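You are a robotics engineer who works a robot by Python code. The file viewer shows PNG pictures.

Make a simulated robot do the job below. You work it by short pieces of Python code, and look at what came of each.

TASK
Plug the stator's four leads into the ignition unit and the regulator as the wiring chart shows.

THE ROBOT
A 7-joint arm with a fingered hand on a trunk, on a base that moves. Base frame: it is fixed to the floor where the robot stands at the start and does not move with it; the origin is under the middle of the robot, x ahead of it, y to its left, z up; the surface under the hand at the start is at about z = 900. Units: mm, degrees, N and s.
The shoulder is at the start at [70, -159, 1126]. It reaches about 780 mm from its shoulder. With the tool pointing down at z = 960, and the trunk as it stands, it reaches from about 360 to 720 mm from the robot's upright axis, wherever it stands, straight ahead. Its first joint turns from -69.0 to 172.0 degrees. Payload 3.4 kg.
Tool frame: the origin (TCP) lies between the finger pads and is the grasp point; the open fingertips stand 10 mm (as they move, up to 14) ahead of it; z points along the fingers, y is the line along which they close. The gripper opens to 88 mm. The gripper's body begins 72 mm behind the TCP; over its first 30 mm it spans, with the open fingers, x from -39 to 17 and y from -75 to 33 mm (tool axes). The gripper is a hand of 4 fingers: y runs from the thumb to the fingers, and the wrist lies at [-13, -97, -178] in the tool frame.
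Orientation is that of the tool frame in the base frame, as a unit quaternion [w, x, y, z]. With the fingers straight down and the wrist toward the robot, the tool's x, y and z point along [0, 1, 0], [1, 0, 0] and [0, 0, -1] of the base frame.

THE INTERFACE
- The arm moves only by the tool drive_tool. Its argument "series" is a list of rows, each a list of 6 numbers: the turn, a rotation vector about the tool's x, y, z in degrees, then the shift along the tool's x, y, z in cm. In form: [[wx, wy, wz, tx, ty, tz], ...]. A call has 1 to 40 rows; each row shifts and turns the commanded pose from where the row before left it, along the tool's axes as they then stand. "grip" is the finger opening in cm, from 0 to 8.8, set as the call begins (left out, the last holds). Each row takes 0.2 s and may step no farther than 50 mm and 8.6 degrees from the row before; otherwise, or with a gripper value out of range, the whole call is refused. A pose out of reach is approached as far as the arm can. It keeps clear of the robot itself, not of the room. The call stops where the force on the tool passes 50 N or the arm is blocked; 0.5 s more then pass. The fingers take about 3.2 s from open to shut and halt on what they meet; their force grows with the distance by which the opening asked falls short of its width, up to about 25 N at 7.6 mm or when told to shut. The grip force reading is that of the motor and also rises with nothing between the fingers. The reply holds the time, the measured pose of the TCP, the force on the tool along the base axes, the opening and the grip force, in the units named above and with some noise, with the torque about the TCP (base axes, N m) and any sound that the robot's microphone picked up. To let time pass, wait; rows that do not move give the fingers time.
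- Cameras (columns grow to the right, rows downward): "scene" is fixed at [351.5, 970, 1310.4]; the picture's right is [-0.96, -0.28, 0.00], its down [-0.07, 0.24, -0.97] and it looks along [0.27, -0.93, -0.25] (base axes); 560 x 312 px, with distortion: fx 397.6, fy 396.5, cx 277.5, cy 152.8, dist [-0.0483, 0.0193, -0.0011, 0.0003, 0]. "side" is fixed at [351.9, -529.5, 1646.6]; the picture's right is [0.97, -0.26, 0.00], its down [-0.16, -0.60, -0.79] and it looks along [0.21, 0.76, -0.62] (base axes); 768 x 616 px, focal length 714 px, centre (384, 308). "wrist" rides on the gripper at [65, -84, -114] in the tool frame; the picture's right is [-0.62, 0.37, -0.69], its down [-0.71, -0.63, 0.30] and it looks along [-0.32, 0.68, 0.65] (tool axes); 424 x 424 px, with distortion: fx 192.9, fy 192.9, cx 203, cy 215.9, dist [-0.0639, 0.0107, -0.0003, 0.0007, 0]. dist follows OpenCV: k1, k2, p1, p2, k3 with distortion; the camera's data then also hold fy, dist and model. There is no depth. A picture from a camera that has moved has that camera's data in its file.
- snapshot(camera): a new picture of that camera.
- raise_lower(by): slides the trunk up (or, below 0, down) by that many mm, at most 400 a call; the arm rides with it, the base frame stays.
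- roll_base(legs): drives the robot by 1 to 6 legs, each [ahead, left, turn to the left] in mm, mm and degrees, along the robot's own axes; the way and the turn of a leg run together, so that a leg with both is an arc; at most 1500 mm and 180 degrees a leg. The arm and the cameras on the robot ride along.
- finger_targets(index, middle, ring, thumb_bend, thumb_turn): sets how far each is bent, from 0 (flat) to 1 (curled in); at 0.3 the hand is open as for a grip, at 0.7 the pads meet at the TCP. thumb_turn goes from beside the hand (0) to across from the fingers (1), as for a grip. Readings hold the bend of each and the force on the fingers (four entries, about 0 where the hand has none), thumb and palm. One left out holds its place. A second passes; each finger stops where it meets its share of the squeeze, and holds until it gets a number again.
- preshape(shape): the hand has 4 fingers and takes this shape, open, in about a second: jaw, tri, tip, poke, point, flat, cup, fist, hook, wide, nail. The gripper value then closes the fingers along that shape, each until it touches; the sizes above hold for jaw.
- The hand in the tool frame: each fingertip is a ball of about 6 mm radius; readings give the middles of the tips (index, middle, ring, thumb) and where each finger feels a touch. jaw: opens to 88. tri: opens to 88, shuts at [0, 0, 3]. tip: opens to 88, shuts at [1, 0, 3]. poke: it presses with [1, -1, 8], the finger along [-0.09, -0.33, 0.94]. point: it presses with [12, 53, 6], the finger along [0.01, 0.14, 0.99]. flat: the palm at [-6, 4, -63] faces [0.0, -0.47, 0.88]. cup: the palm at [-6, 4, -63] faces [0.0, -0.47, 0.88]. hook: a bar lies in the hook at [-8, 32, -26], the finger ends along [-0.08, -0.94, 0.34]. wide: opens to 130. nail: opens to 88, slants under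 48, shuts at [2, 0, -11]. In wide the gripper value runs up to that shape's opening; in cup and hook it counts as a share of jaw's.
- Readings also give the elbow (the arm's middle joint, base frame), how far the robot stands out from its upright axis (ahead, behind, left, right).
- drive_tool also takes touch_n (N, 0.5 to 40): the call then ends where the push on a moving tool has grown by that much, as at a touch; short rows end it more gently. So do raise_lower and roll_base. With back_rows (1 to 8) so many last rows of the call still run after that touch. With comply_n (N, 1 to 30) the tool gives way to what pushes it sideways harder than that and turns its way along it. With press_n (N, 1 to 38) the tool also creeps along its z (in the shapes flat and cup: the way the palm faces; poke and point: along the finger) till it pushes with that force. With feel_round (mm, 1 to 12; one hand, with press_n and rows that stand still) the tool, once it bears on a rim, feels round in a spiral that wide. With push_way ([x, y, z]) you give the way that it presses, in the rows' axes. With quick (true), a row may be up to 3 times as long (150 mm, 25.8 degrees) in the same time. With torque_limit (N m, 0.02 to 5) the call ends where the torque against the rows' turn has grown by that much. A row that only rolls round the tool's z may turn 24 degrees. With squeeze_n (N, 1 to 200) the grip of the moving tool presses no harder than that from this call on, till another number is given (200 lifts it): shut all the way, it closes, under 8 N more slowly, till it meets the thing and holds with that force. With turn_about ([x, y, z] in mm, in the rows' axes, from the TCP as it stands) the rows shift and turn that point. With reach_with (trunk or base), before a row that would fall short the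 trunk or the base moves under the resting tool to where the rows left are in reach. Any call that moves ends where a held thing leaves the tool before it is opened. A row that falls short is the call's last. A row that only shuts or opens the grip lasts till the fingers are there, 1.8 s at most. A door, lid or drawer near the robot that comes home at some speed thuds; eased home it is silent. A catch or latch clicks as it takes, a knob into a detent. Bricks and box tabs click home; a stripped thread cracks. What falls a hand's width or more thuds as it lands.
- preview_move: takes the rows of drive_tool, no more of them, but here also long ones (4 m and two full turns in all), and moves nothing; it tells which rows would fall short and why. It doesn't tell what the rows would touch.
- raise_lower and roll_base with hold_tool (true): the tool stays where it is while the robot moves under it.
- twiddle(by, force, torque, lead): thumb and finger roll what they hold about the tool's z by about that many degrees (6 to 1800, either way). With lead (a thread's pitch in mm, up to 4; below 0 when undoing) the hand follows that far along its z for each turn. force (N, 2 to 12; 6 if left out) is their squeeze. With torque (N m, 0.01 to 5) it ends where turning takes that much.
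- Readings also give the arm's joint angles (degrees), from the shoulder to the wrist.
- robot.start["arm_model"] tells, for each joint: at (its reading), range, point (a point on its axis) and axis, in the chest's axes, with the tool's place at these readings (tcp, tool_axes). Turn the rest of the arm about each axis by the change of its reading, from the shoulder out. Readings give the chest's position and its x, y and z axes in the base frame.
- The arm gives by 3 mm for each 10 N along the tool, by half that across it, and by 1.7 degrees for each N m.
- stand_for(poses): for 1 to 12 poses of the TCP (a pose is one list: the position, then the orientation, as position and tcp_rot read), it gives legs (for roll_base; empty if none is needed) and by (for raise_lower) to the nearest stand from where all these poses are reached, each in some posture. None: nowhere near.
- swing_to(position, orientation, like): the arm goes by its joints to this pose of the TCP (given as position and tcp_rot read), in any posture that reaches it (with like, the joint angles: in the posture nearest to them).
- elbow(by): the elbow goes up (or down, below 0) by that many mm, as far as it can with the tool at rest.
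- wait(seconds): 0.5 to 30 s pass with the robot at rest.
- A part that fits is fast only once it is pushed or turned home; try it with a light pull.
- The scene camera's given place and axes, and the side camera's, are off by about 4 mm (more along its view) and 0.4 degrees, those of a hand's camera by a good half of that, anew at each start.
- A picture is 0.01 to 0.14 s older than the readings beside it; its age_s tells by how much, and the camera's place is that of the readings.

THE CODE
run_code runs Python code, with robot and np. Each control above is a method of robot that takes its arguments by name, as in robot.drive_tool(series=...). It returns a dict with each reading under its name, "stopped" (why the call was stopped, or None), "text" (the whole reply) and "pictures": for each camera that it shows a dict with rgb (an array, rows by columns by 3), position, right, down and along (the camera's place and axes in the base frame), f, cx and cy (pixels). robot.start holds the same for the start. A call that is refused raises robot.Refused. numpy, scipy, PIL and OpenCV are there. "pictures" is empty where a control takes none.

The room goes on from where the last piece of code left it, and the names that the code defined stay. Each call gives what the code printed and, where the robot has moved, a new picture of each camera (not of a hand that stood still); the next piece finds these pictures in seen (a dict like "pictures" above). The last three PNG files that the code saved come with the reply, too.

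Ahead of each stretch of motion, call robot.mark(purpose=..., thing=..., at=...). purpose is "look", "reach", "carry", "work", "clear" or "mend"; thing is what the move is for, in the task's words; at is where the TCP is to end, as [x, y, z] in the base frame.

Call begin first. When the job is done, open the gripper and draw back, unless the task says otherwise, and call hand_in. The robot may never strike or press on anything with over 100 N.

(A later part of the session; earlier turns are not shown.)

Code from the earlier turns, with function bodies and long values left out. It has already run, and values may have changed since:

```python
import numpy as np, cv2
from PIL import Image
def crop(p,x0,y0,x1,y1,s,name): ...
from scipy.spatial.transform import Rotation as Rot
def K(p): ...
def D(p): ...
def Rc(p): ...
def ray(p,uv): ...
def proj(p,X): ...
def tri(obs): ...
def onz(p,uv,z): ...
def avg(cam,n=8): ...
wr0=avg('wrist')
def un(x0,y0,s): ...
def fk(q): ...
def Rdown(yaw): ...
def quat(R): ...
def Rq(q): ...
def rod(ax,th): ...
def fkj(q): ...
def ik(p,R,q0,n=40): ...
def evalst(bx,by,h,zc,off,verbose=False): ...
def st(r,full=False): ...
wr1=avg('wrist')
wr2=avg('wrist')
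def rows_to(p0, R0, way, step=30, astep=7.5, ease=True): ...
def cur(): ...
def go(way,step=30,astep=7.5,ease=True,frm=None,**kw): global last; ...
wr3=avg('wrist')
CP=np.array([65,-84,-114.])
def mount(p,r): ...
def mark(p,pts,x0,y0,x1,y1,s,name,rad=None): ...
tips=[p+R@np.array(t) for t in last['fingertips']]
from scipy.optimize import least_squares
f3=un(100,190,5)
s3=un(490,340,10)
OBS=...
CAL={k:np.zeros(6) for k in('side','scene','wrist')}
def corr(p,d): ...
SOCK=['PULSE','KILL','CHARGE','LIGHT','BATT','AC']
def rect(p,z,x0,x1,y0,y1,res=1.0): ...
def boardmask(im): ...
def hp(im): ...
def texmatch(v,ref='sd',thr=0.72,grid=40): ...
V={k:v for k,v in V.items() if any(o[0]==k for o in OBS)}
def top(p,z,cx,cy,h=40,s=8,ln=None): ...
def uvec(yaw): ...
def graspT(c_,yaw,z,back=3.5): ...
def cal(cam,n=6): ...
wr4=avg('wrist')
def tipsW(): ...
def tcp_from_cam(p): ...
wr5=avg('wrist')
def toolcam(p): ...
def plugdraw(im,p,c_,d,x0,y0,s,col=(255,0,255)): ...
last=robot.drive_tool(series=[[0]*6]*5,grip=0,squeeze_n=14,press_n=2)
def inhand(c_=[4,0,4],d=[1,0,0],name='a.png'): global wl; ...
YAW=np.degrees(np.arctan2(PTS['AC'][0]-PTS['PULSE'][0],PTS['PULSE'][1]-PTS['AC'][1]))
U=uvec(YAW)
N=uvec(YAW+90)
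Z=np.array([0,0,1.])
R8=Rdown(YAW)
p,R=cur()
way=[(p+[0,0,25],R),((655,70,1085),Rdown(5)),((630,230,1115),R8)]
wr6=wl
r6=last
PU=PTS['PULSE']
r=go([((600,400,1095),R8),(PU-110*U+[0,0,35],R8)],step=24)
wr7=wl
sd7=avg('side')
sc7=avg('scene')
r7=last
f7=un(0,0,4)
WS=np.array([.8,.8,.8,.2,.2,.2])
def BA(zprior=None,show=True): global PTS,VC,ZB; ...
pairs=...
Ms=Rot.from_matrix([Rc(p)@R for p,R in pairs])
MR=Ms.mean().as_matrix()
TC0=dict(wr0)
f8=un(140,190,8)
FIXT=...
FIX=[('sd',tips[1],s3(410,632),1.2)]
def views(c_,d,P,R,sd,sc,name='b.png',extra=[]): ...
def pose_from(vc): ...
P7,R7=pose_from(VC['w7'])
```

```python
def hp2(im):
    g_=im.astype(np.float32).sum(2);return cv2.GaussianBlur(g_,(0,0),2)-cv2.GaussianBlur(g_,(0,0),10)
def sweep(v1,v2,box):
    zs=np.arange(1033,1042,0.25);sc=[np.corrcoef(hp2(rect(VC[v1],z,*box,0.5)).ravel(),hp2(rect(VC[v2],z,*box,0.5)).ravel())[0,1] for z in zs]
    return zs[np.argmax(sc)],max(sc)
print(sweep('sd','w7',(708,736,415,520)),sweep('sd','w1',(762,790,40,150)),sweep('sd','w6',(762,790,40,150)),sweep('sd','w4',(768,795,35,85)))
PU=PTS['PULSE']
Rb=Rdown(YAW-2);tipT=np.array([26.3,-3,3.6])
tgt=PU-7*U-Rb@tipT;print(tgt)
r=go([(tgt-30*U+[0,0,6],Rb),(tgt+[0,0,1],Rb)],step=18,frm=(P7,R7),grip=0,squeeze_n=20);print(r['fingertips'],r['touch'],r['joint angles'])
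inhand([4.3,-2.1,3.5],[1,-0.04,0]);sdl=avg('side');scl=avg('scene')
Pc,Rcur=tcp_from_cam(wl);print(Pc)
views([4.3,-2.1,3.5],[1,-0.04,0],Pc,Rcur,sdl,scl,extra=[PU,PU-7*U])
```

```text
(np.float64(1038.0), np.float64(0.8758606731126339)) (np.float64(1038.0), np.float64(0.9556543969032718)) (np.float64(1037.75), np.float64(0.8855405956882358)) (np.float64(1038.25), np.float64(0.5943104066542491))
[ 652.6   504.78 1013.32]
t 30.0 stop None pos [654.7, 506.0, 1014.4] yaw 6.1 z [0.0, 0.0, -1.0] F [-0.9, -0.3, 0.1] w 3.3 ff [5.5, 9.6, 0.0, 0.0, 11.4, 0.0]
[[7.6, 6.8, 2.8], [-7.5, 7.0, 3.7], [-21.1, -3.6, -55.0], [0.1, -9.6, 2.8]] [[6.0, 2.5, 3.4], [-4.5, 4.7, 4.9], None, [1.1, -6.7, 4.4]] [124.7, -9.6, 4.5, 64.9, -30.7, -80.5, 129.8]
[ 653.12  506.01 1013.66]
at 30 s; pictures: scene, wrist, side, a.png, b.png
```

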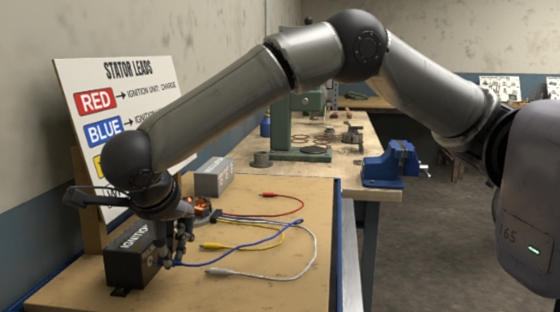

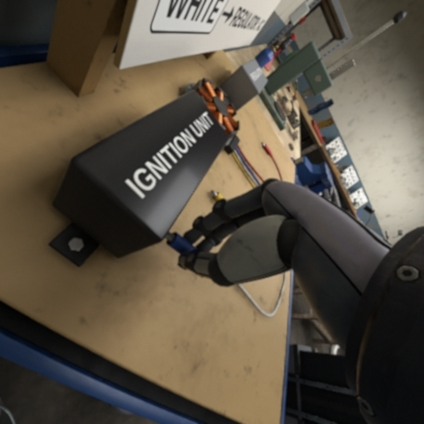

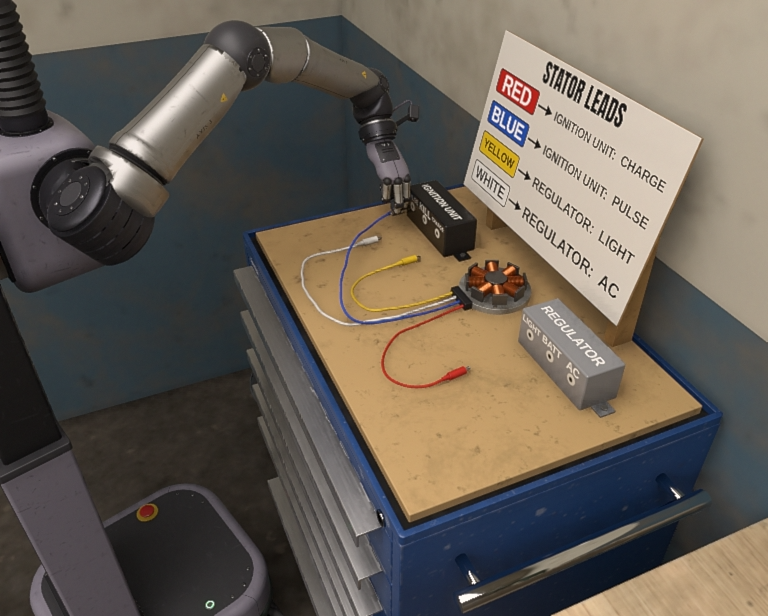

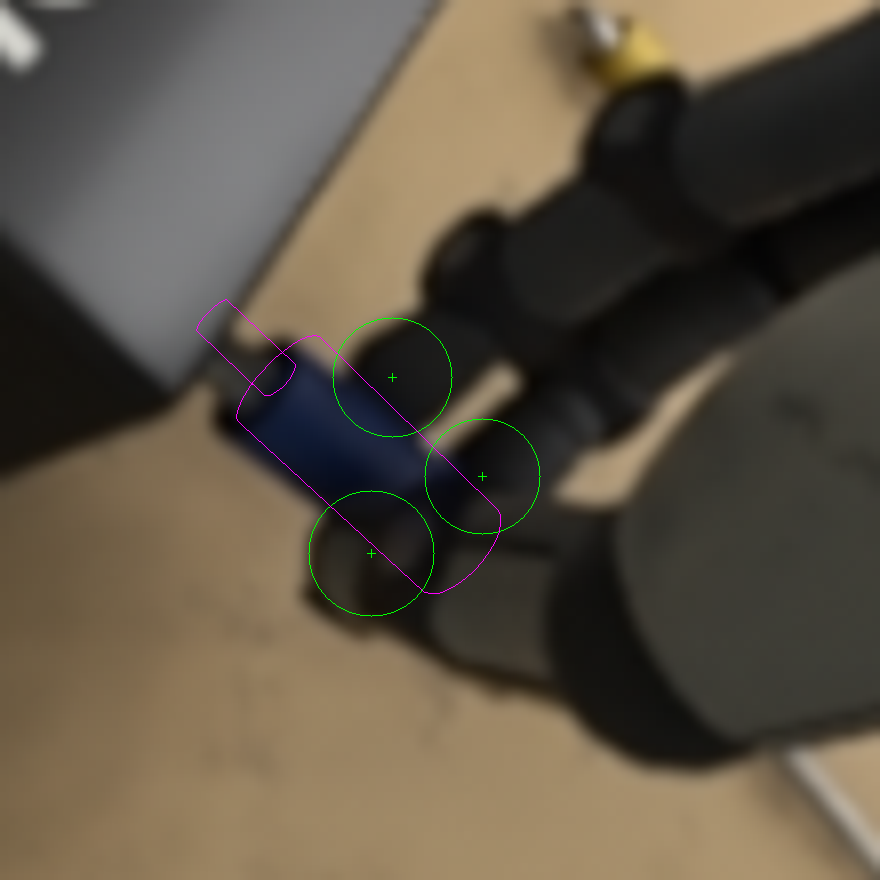

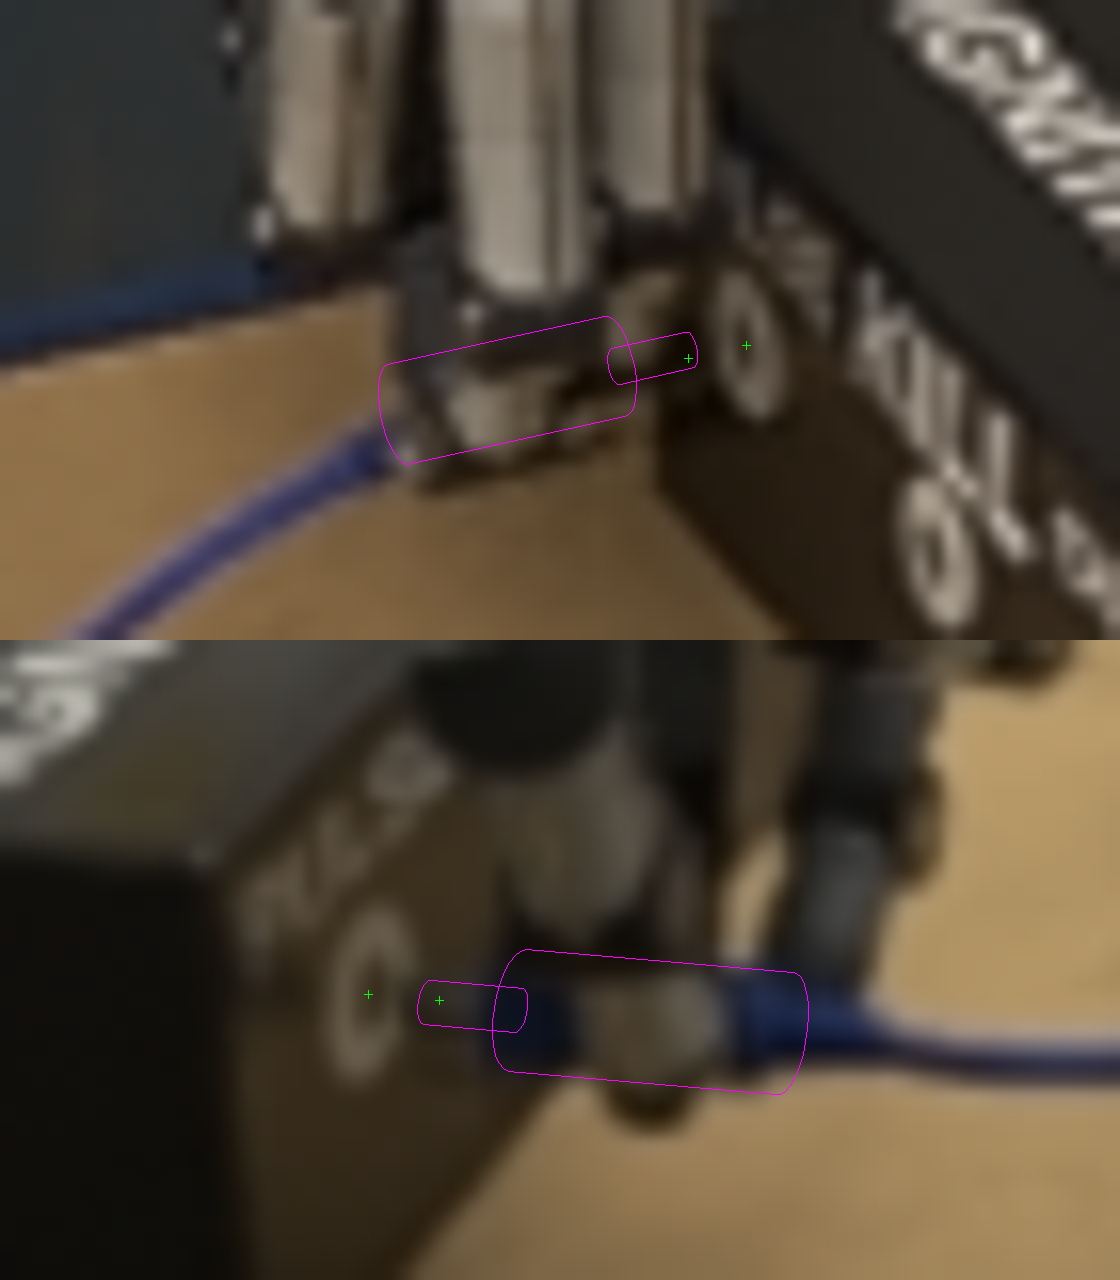

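```python
print(last['text'])
ZT=1038.0
def pmatch(ref,curc,X,h,res,hpf,s=6):
    box=lambda m:(X[0]-m,X[0]+m+res/2,X[1]-m-res/2,X[1]+m)
    A=rect(ref,X[2],*box(h+s+6),res);B=rect(curc,X[2],*box(h+s+6),res)
    k=int(6/res);ks=int(s/res)
    ha=hpf(A)[k+ks:-k-ks,k+ks:-k-ks];hb=hpf(B)[k:-k,k:-k]
    if (A.sum(2)==0).any() or (B.sum(2)==0).any(): return None
    if X[2]<990:
        def bm(im):
            f=im.astype(float)+1;rg=f[...,1]/f[...,0];bg=f[...,2]/f[...,0];return (rg>0.7)&(rg<0.92)&(bg>0.38)&(bg<0.72)&(f[...,0]>70)
        if (bm(A)&bm(B))[k:-k,k:-k].mean()<0.995: return None
    cc=cv2.matchTemplate(hb,ha,cv2.TM_CCOEFF_NORMED);a_,b_=np.unravel_index(cc.argmax(),cc.shape)
    if cc.max()<0.7 or min(a_,b_)==0 or max(a_,b_)>=cc.shape[0]-1: return None
    pk=lambda l,c_,r:0.5*(l-r)/(l-2*c_+r)
    di=(a_-ks+pk(*cc[a_-1:a_+2,b_]))*res;dj=(b_-ks+pk(*cc[a_,b_-1:b_+2]))*res
    return proj(curc,[X[0]+dj,X[1]-di,X[2]])
def localize(w,refs,verbose=True):
    c0=corr(w,CAL['wrist']);c_=c0
    P0=pose_from(c0)[0]
    sock=PTS['KILL'] if P0[1]>270 else PTS['BATT']
    for it in range(2):
        XS=[];UV=[]
        for ref in refs:
            for t in(-45,-22,0,22,45):
                X=sock+30*U+t*N;X[2]=ZT;uv=pmatch(VC[ref],c_,X,11,0.5,hp2,s=4)
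                if uv is not None: XS.append(X);UV.append(uv)
            for dx in range(-160,101,35):
                for dy in range(-140,101,35):
                    X=np.array([round(P0[0])+dx,round(P0[1])+dy,ZB]);uv=pmatch(VC[ref],c_,X,14,1.0,hp,s=5)
                    if uv is not None: XS.append(X);UV.append(uv)
        XS=np.array(XS);UV=np.array(UV)
        f=lambda d:np.r_[((proj(corr(c0,d),XS)-UV)/0.3).ravel(),d/np.array([1,1,1,.3,.3,.3])]
        s=least_squares(f,np.zeros(6),loss='soft_l1');c_=corr(c0,s.x)
    P,R=pose_from(c_)
    if verbose: print('n',len(XS),'top',(XS[:,2]>1000).sum(),'rms',round(float(np.sqrt(np.mean(s.fun**2))),2),'P',P,'yaw %.2f'%np.degrees(np.arctan2(R[1,0],R[0,0])),R[:,2]*100)
    return P,R,c_
P,R,wc=localize(wl,['w7']);localize(wl,['sd']);
def bright(p,gm=0.55):
    q=dict(p);q['rgb']=(255*(p['rgb']/255.)**gm).astype(np.uint8);return q
def show(c_,d,P,R,sock,name='a.png',raw=True):
    w=bright(toolcam(wl));x0,y0,s=155,215,14
    im=mark(w,[R.T@(sock-k*U-P) for k in(0,7,14,30)],x0,y0,x0+55,y0+50,s,None)
    i2=plugdraw(im.copy(),w,c_,d,x0,y0,s)
    cw=P+R@np.array(c_,float);dw=R@np.array(d,float);rows=[np.hstack([im,i2])]
    for q,cam in((scl,'scene'),(sdl,'side')):
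        q=bright(corr(q,CAL[cam]));u,v=proj(q,cw+4*dw).astype(int);x0,y0=u-27,v-11
        im=mark(q,[sock],x0,y0,x0+55,y0+24,s,None);rows.append(np.hstack([im,plugdraw(im.copy(),q,cw,dw,x0,y0,s)]))
    Image.fromarray(np.vstack(rows)).save(name)
    dw/=np.linalg.norm(dw);e=cw+22*dw-sock
    print('tip rel socket (u,n,z)',np.array([e@U,e@N,e[2]]),'dir yaw/pitch',np.degrees([np.arcsin(dw@N),np.arcsin(dw[2])]))
scl=avg('scene',16);sdl=avg('side',16)
show([5.2,-3,4],[1,-0.17,0],P,R,PU)
```

```text
time_s: 30.0
position: [654.7, 506.0, 1014.4]
tcp_rot: [0.0, 0.999, 0.053, 0.0]
force: [-0.9, -0.3, 0.1]
torque: [0.0, 0.03, -0.01]
gripper_width: 3.3
finger_force: 14.0
shape: tri
bend: [0.7, 0.68, 1.0, 0.67, 1.0]
finger forces: [5.5, 9.6, 0.0, 0.0, 11.4, 0.0]
fingertips: [[7.6, 6.8, 2.8], [-7.5, 7.0, 3.7], [-21.1, -3.6, -55.0], [0.1, -9.6, 2.8]]
touch: [[6.0, 2.5, 3.4], [-4.5, 4.7, 4.9], -, [1.1, -6.7, 4.4]]
joint angles: [124.7, -9.6, 4.5, 64.9, -30.7, -80.5, 129.8]
elbow: [412.4, 451.2, 1316.6]
joints allow a turn about the tool's z of: [50.0, -250.0]
trunk travel left (down, up): [-808.0, 32.0]
robot x, y, heading: [82.5, 421.9, 24.6]
stands out: [672.0, 249.0, 262.0, 265.0]
chest position: [81.5, 419.9, 1185.5]
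chest axes: [[0.9081, 0.4188, -0.001], [-0.4188, 0.9081, 0.0006], [0.0011, -0.0001, 1.0]]
n 11 top 4 rms 0.4 P [ 652.96  504.52 1014.08] yaw 6.09 [   0.03   -0.18 -100.  ]
n 12 top 5 rms 0.5 P [ 653.1   504.73 1014.18] yaw 6.09 [  -0.01   -0.2  -100.  ]
tip rel socket (u,n,z) [-5.94  3.26  0.36] dir yaw/pitch [ 7.44 -0.01]
at 30 s; pictures: a.png
```

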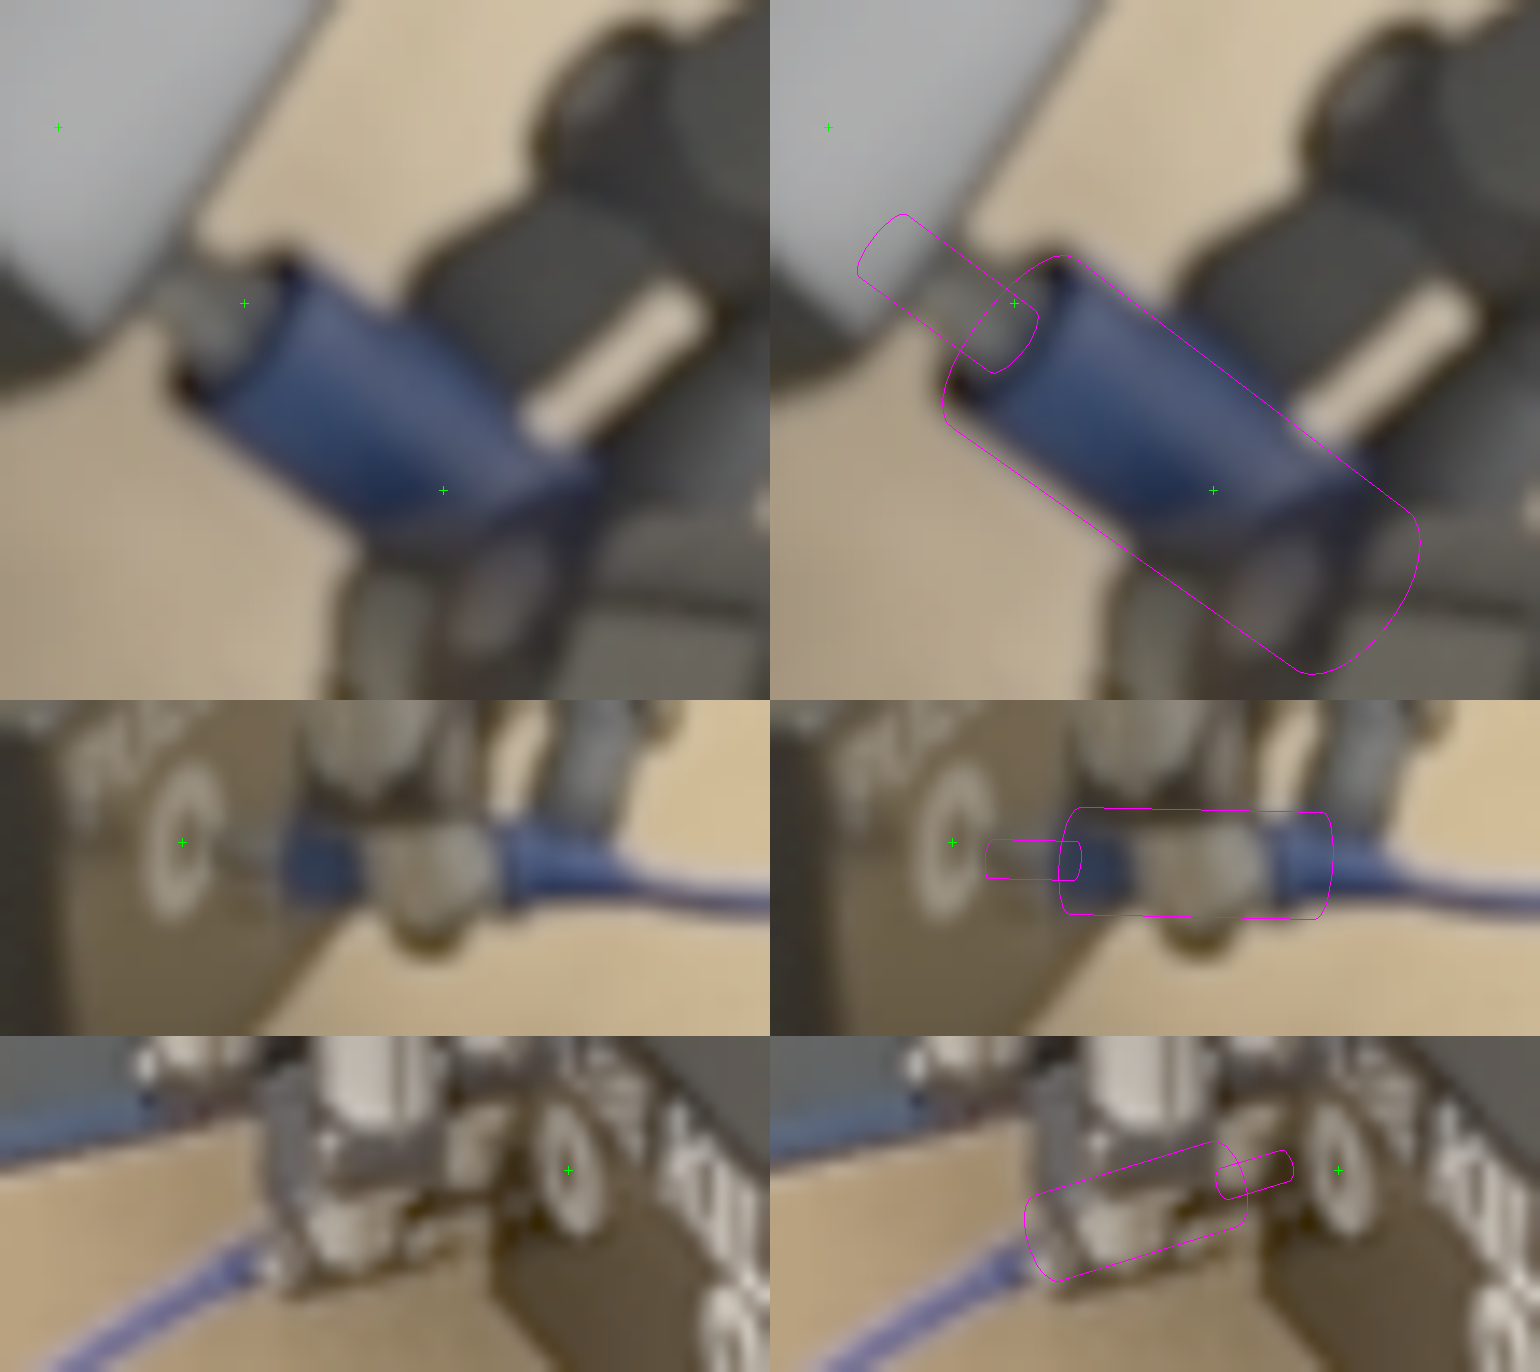

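```python
def colness(im,col):
    f=im.astype(float);r_,g_,b_=f[...,0],f[...,1],f[...,2]
    return {'blue':b_-0.55*r_,'red':r_-1.25*g_,'yel':0.62*g_-b_,'white':b_-0.55*r_}[col]
def offs(cam,X,d,col,half=9):
    # centroid of the colour across the direction d at X: returns (unit vector e, offset along e)
    v=X-cam['position'];v/=np.linalg.norm(v);e=np.cross(v,d);e/=np.linalg.norm(e);e*=np.sign(e[2])
    ts=np.arange(-half,half+.01,0.2);C=colness(cam['rgb'],col).astype(np.float32);pr=0
    for k in(-1,0,1):
        uv=proj(cam,X+k*d+np.outer(ts,e)).astype(np.float32);pr=pr+cv2.remap(C,uv[None,:,0].copy(),uv[None,:,1].copy(),cv2.INTER_CUBIC)[0]/3
    lo=np.percentile(pr,10);w=np.clip(pr-(lo+0.35*(pr.max()-lo)),0,0.3*(pr.max()-lo))
    return e,(w*ts).sum()/w.sum(),(pr>lo+0.5*(pr.max()-lo)).sum()*0.2
def tail(c_,d,P,R,col,ks=(-16,-19,-22,-25,-28,-32,-38)):
    cw=P+R@np.array(c_,float);dw=R@np.array(d,float);dw/=np.linalg.norm(dw)
    for k in ks:
        X=cw+k*dw;e1,o1,w1=offs(corr(sdl,CAL['side']),X,dw,col);e2,o2,w2=offs(corr(scl,CAL['scene']),X,dw,col)
        dX=np.linalg.solve(np.array([e1,e2,dw]),[o1,o2,0]);print(k,'side %.1f (w %.1f) scene %.1f (w %.1f)'%(o1,w1,o2,w2),'tool',R.T@(X+dX-P))
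tail([5.4,-2.5,3.7],[1,-0.17,0],P,R,'blue',ks=(-13,-16,-19,-22,-25,-28,-32,-38))
show([5.4,-2.5,3.7],[1,-0.2,-0.04],P,R,PU)
```

```text
-13 side 0.3 (w 10.6) scene 0.3 (w 5.8) tool [-7.43 -0.39  3.37]
-16 side -1.5 (w 6.4) scene -0.0 (w 5.0) tool [-10.13   1.63   4.55]
-19 side -1.4 (w 6.6) scene -0.3 (w 4.8) tool [-13.16   1.7    4.65]
-22 side -2.2 (w 6.2) scene -0.4 (w 5.0) tool [-16.01   2.85   5.17]
-25 side -2.9 (w 6.6) scene -1.6 (w 4.4) tool [-19.03   2.99   6.26]
-28 side -3.5 (w 6.4) scene -2.0 (w 4.0) tool [-21.94   3.74   6.88]
-32 side -4.3 (w 6.4) scene -2.8 (w 4.4) tool [-25.89   4.4    7.87]
-38 side -5.7 (w 6.6) scene -3.1 (w 4.8) tool [-31.62   6.48   8.81]
tip rel socket (u,n,z) [-5.87  3.38  1.52] dir yaw/pitch [9.1  2.23]
at 30 s; pictures: a.png
```

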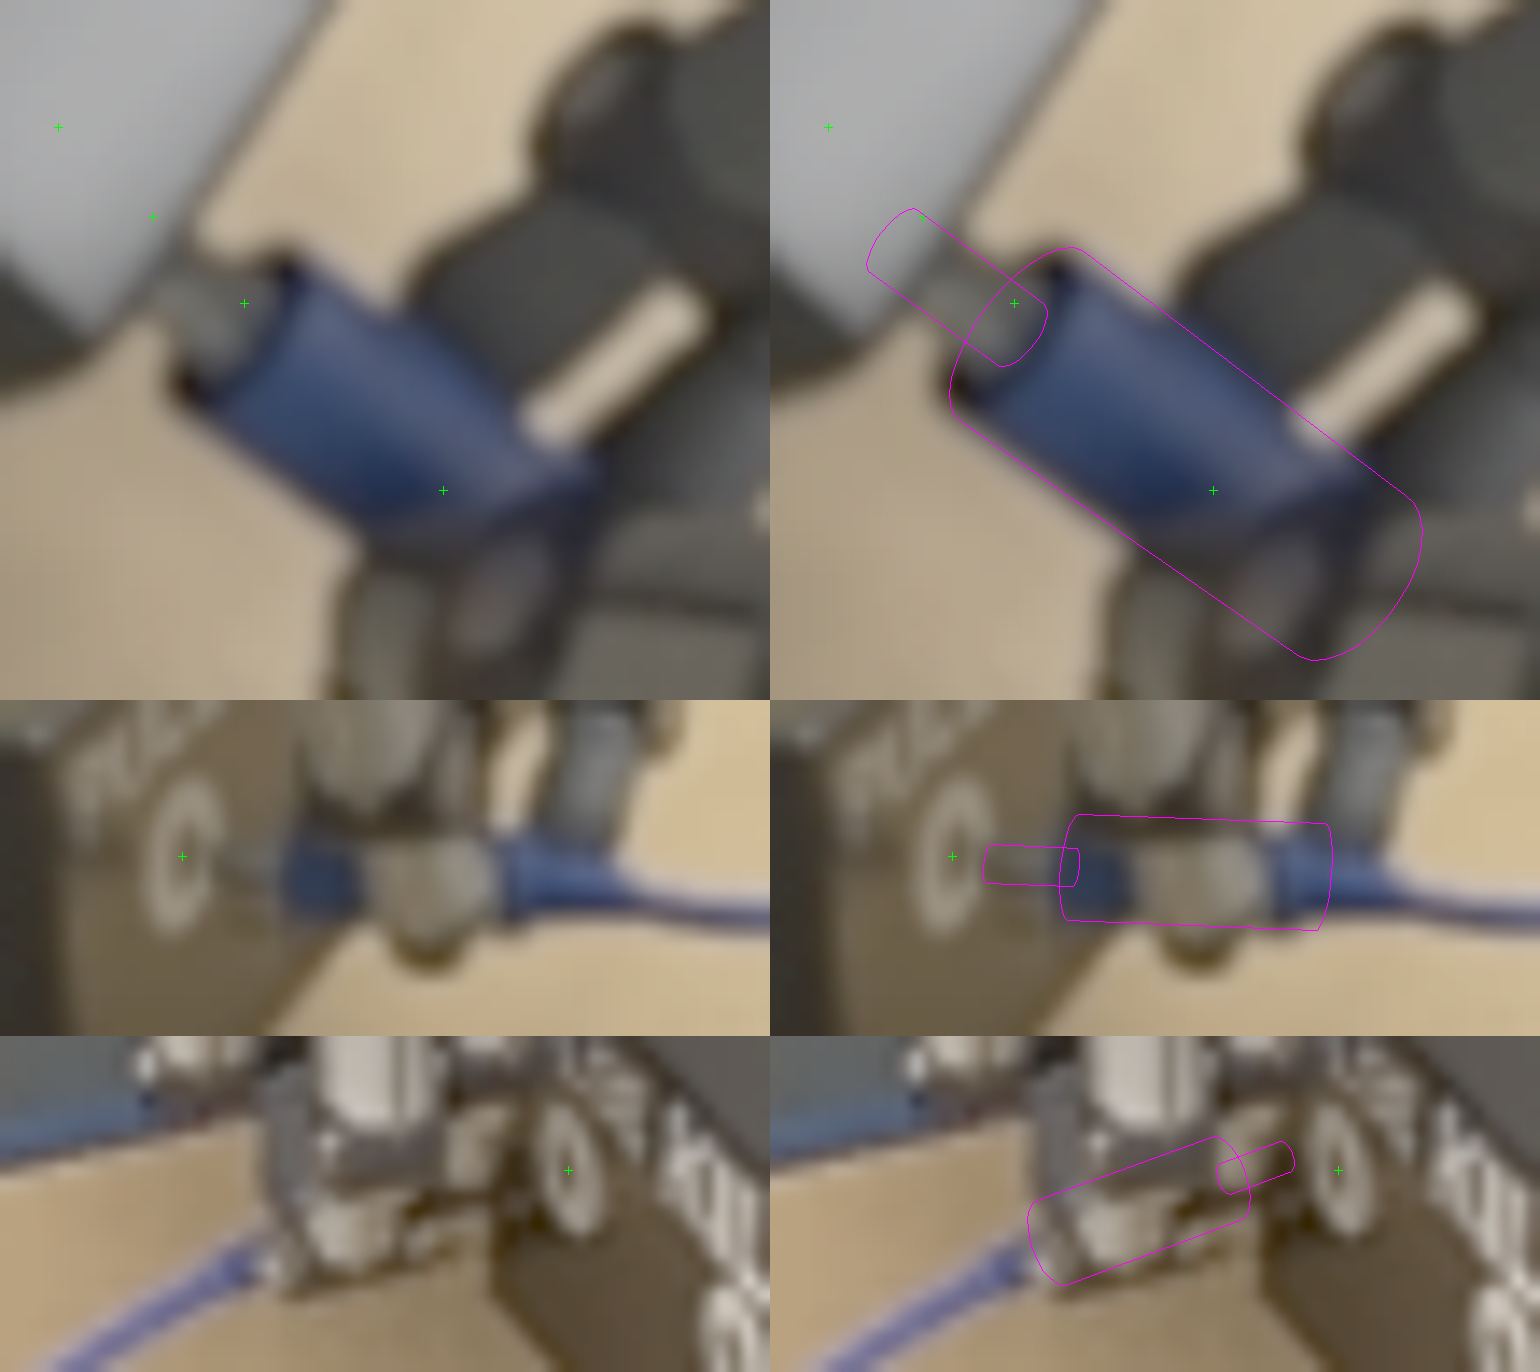

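```python
def align(c_,d,P,R,sock,u=-5,gain=1.0,**kw):
    d=np.array(d,float);d/=np.linalg.norm(d);dw=R@d
    ax=np.cross(dw,U);Rn=Rot.from_rotvec(ax*gain).as_matrix()@R
    Pn=sock+u*U-Rn@(np.array(c_)+22*d)
    return go([(Pn,Rn)],step=5,astep=4,frm=(P,R),**kw)
def look(refs):
    global wl,scl,sdl,P,R,wc
    wl=avg('wrist',8);scl=avg('scene',12);sdl=avg('side',12);P,R,wc=localize(wl,refs)
    print(last['fingertips'],last.get('touch'),last['finger_force'])
r=align([5.4,-2.3,3.8],[1,-0.22,-0.03],P,R,PU,u=-6,gain=0.95)
look(['w7','sd'])
tail([5.4,-2.3,3.8],[1,-0.22,-0.03],P,R,'blue',ks=(-16,-19,-22,-25))
show([5.4,-2.3,3.8],[1,-0.22,-0.03],P,R,PU)
```

```text
t 31.7 stop None pos [653.6, 506.4, 1014.2] yaw -3.4 z [-0.032, -0.005, -0.999] F [-0.3, 0.0, -0.1] w 3.5 ff [6.1, 7.8, 0.0, 0.1, 11.8, 0.0]
n 23 top 9 rms 0.75 P [ 652.11  505.14 1013.84] yaw -3.44 [ -3.08  -0.55 -99.95]
[[7.6, 6.8, 2.8], [-8.5, 6.9, 2.7], [-21.1, -3.6, -55.0], [0.1, -9.6, 2.8]] [[4.9, 3.8, 3.8], [-6.1, 3.8, 4.6], None, [0.6, -6.5, 4.1]] 14.1
-16 side -0.6 (w 5.0) scene 0.1 (w 5.2) tool [-10.08   1.72   4.56]
-19 side -0.8 (w 6.4) scene -0.5 (w 4.8) tool [-13.07   2.05   5.07]
-22 side -1.2 (w 6.2) scene -0.9 (w 5.2) tool [-15.99   2.64   5.68]
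-25 side -1.7 (w 6.8) scene -2.3 (w 5.4) tool [-19.05   2.55   6.94]
tip rel socket (u,n,z) [-6.2  -0.24  0.1 ] dir yaw/pitch [ 0.67 -0.11]
at 32 s; pictures: scene, wrist, side, a.png
```

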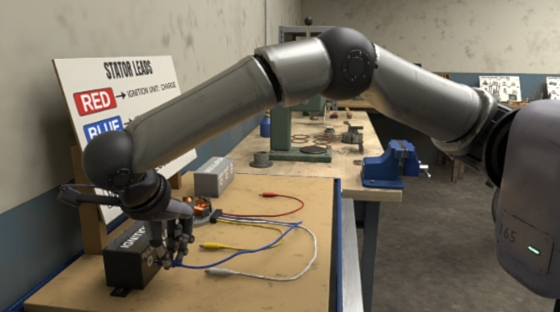

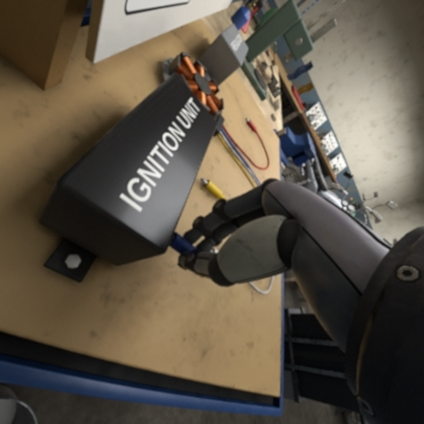

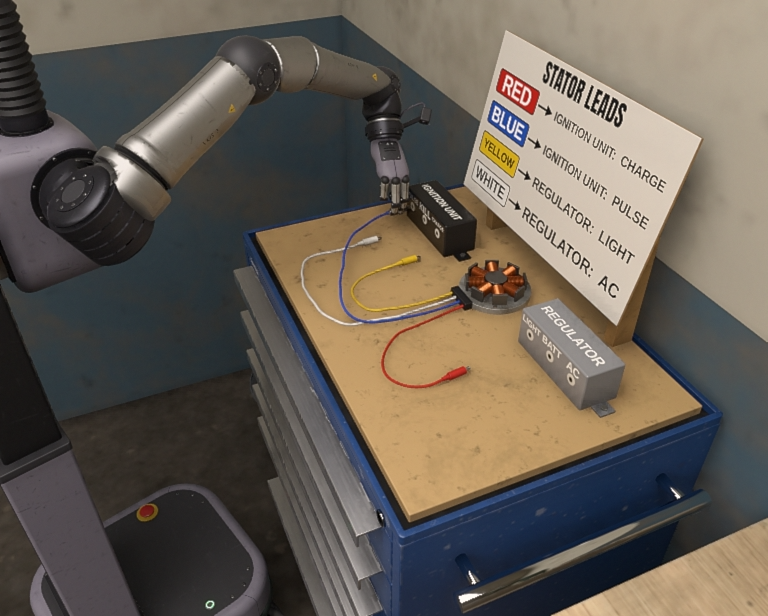

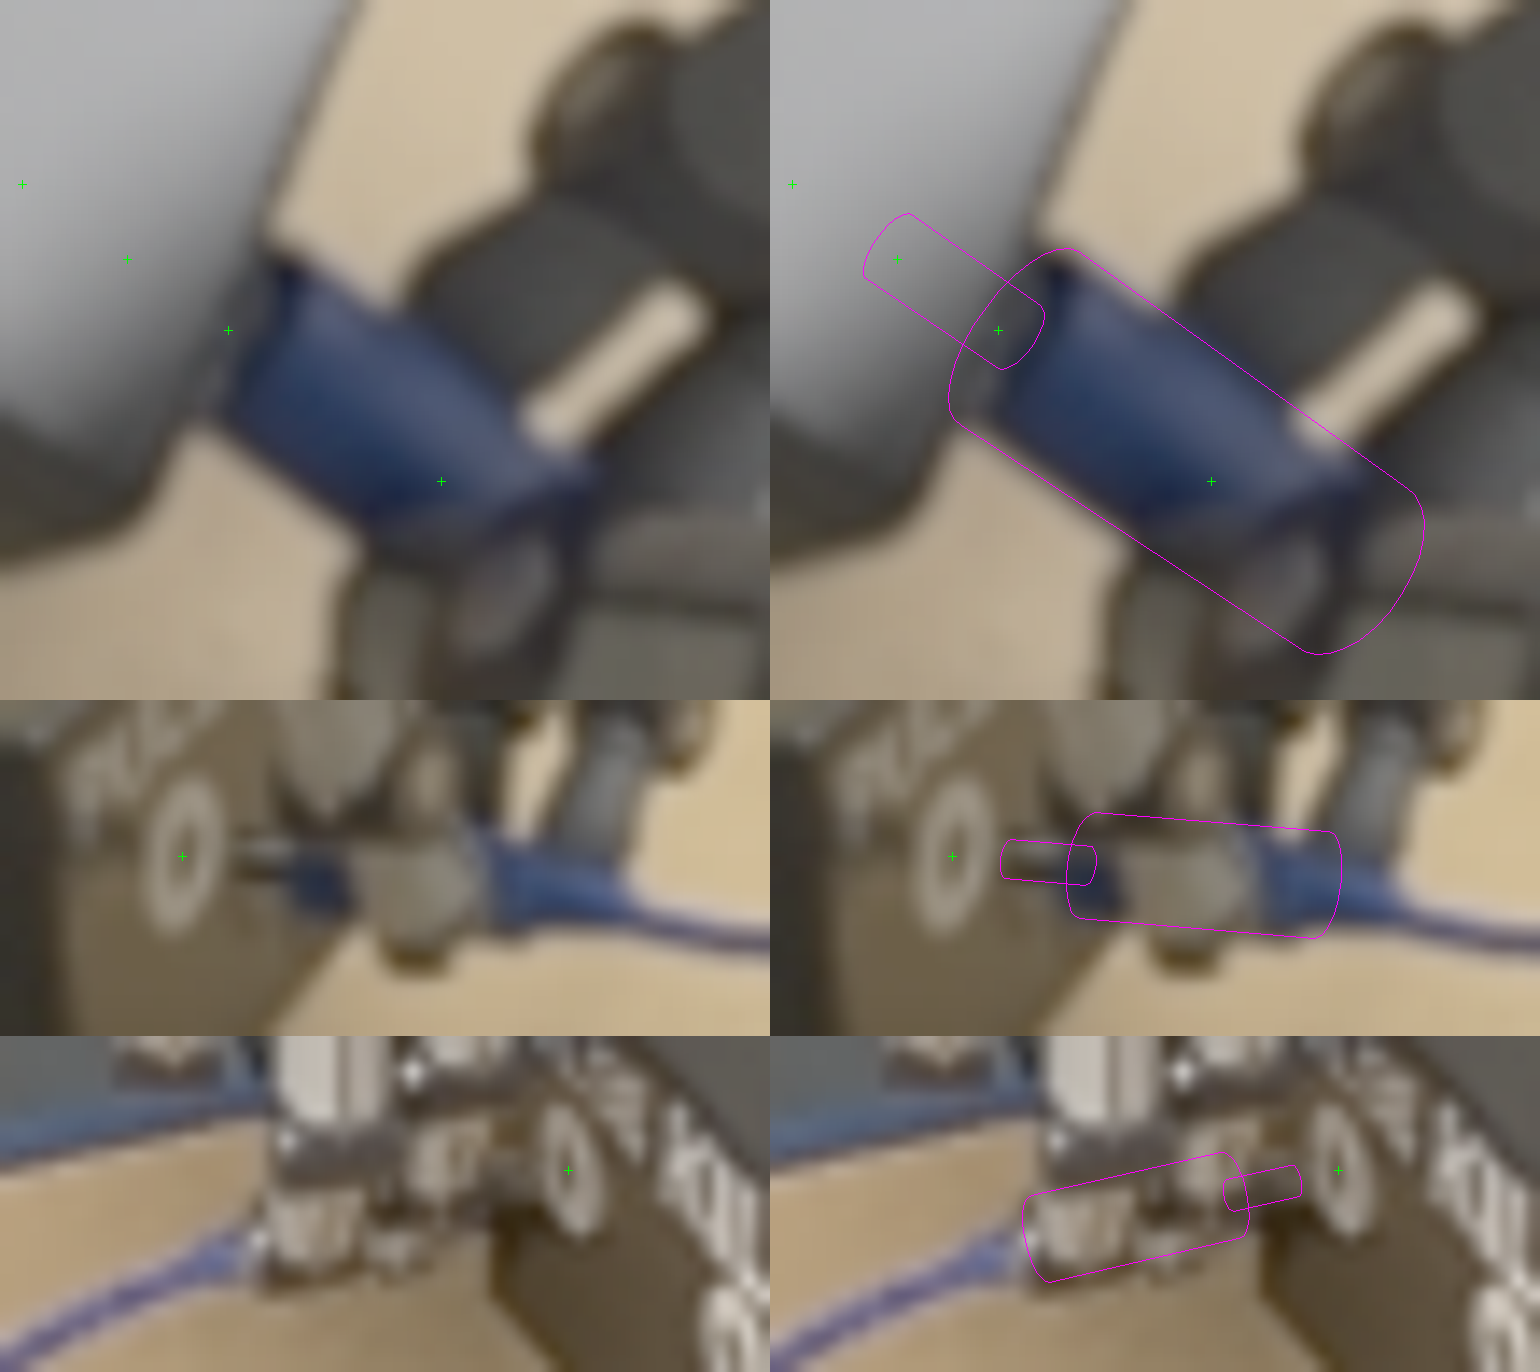

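```python
def push(dist,step=1.0,dirw=None,**kw):
    global last
    dw=U if dirw is None else np.array(dirw,float)
    n=max(1,int(round(abs(dist)/step)));t=R.T@dw*dist/n/10
    last=robot.drive_tool(series=[[0,0,0]+[float(v) for v in t]]*n+[[0]*6]*kw.pop('hold',0),**kw)
    F=np.array(last.get('mean force',last['force']));p=np.array(last['position'])
    print('stop',last['stopped'],'| moved',np.array([(p-P)@U,(p-P)@N,(p-P)[2]]),'F(u,n,z)',np.array([F@U,F@N,F[2]]),last['finger forces'],{k:v for k,v in last.items() if k not in KEYS})
    return last
KEYS=set(last.keys())|{'mean force'}
robot.mark(purpose='work',thing="blue lead's plug into the PULSE socket",at=[float(v) for v in P+15*U])
r=push(16,touch_n=6)
look(['w7','sd']);show([5.4,-2.3,3.8],[1,-0.22,-0.03],P,R,PU)
```

```text
stop stopped in row 14: the held thing left the tool; the commanded pose is now the measured one | moved [13.72  0.59  1.16] F(u,n,z) [-1.05 -0.25  0.7 ] [0.0, 0.0, 0.1, 0.0, 0.0, 0.0] {'stopped in row 14': 'the held thing left the tool; the commanded pose is now the measured one'}
n 24 top 9 rms 0.75 P [ 664.73  507.13 1013.95] yaw -3.48 [ -3.09  -0.64 -99.95]
[[6.8, 3.0, 3.4], [-8.3, 2.6, 2.3], [-21.1, -3.6, -55.0], [0.2, -0.6, 0.2]] None 4.9
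tip rel socket (u,n,z) [ 6.58 -0.12  0.2 ] dir yaw/pitch [ 0.64 -0.13]
at 36 s; pictures: scene, wrist, side, a.png
```

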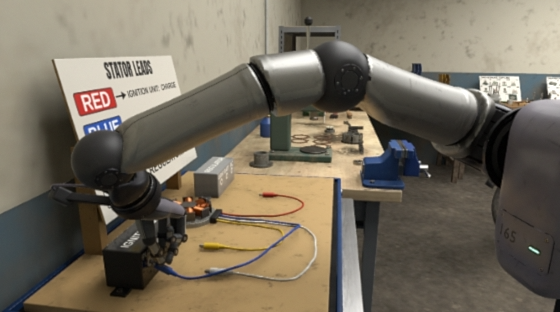

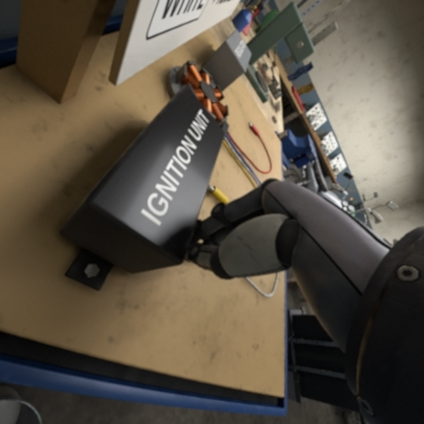

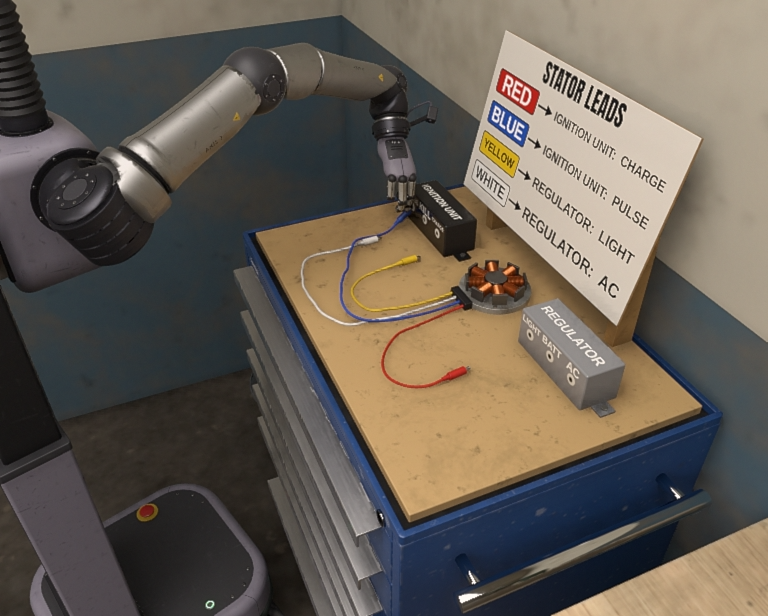

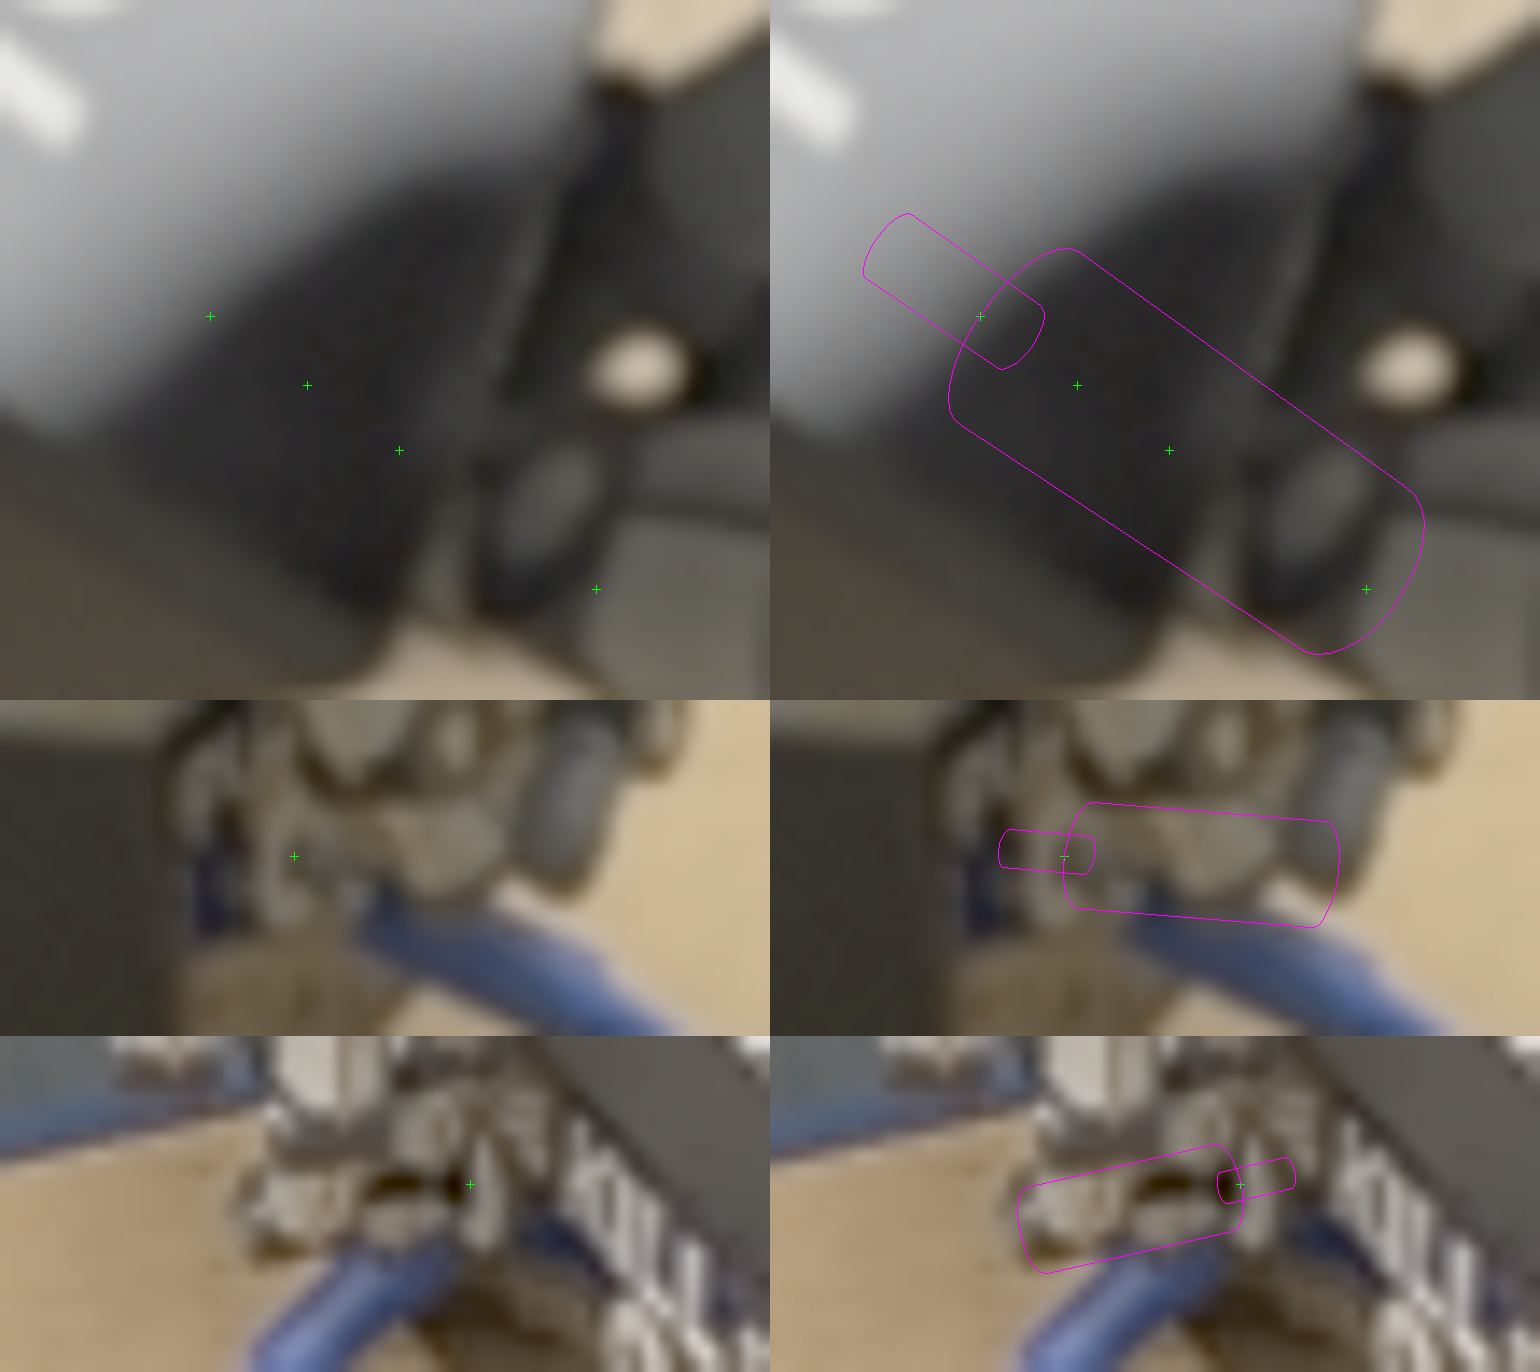

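```python
print(last['text'])
crop(bright(scl,.7),130,235,230,295,12,'a.png');crop(bright(sdl,.7),340,180,440,255,12,'b.png')
def face(p,sock,h=12,s=20):
    ts=np.arange(-h,h,1/s);A,B=np.meshgrid(-ts,-ts);X=sock+A.reshape(-1,1)*N+B.reshape(-1,1)*Z
    uv=proj(p,X).astype(np.float32);return cv2.remap(p['rgb'],uv[:,0].reshape(A.shape).copy(),uv[:,1].reshape(A.shape).copy(),cv2.INTER_CUBIC)
ims=[face(VC['w0'],PTS['AC'],s=14),face(VC['w1'],PTS['AC'],s=14),face(VC['sd'],PTS['AC'],s=14),face(VC['w1'],PTS['LIGHT'],s=14)],[face(VC['w7'],PU,s=14),face(VC['sd'],PU,s=14),face(VC['sc'],PU,s=14),face(VC['sd'],PTS['LIGHT'],s=14)]
for row in ims:
    for im in row: cv2.drawMarker(im,(168,168),(0,255,0),cv2.MARKER_CROSS,10,1);cv2.circle(im,(168,168),112,(0,255,0),1)
Image.fromarray(np.vstack([np.hstack(x) for x in ims])).save('c.png')
```

```text
time_s: 34.7
position: [665.6, 507.7, 1015.0]
tcp_rot: [0.003, 0.999, -0.03, -0.016]
force: [-1.0, -0.4, 0.7]
torque: [-0.03, 0.0, -0.05]
gripper_width: 0.0
finger_force: 4.9
shape: tri
bend: [0.71, 0.71, 1.0, 0.72, 1.0]
finger forces: [0.0, 0.0, 0.1, 0.0, 0.0, 0.0]
fingertips: [[6.8, 3.0, 3.4], [-8.3, 2.6, 2.3], [-21.1, -3.6, -55.0], [0.2, -0.6, 0.2]]
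joint angles: [116.1, -8.7, 2.6, 48.9, -26.7, -92.2, 131.3]
elbow: [430.7, 453.1, 1281.5]
joints allow a turn about the tool's z of: [20.0, -240.0]
trunk travel left (down, up): [-808.0, 32.0]
robot x, y, heading: [82.5, 421.9, 24.6]
stands out: [698.0, 249.0, 262.0, 265.0]
chest position: [81.4, 419.8, 1185.5]
chest axes: [[0.9081, 0.4187, -0.0008], [-0.4187, 0.9081, 0.0006], [0.001, -0.0002, 1.0]]
stopped in row 14: the held thing left the tool; the commanded pose is now the measured one
at 36 s; pictures: a.png, b.png, c.png
```

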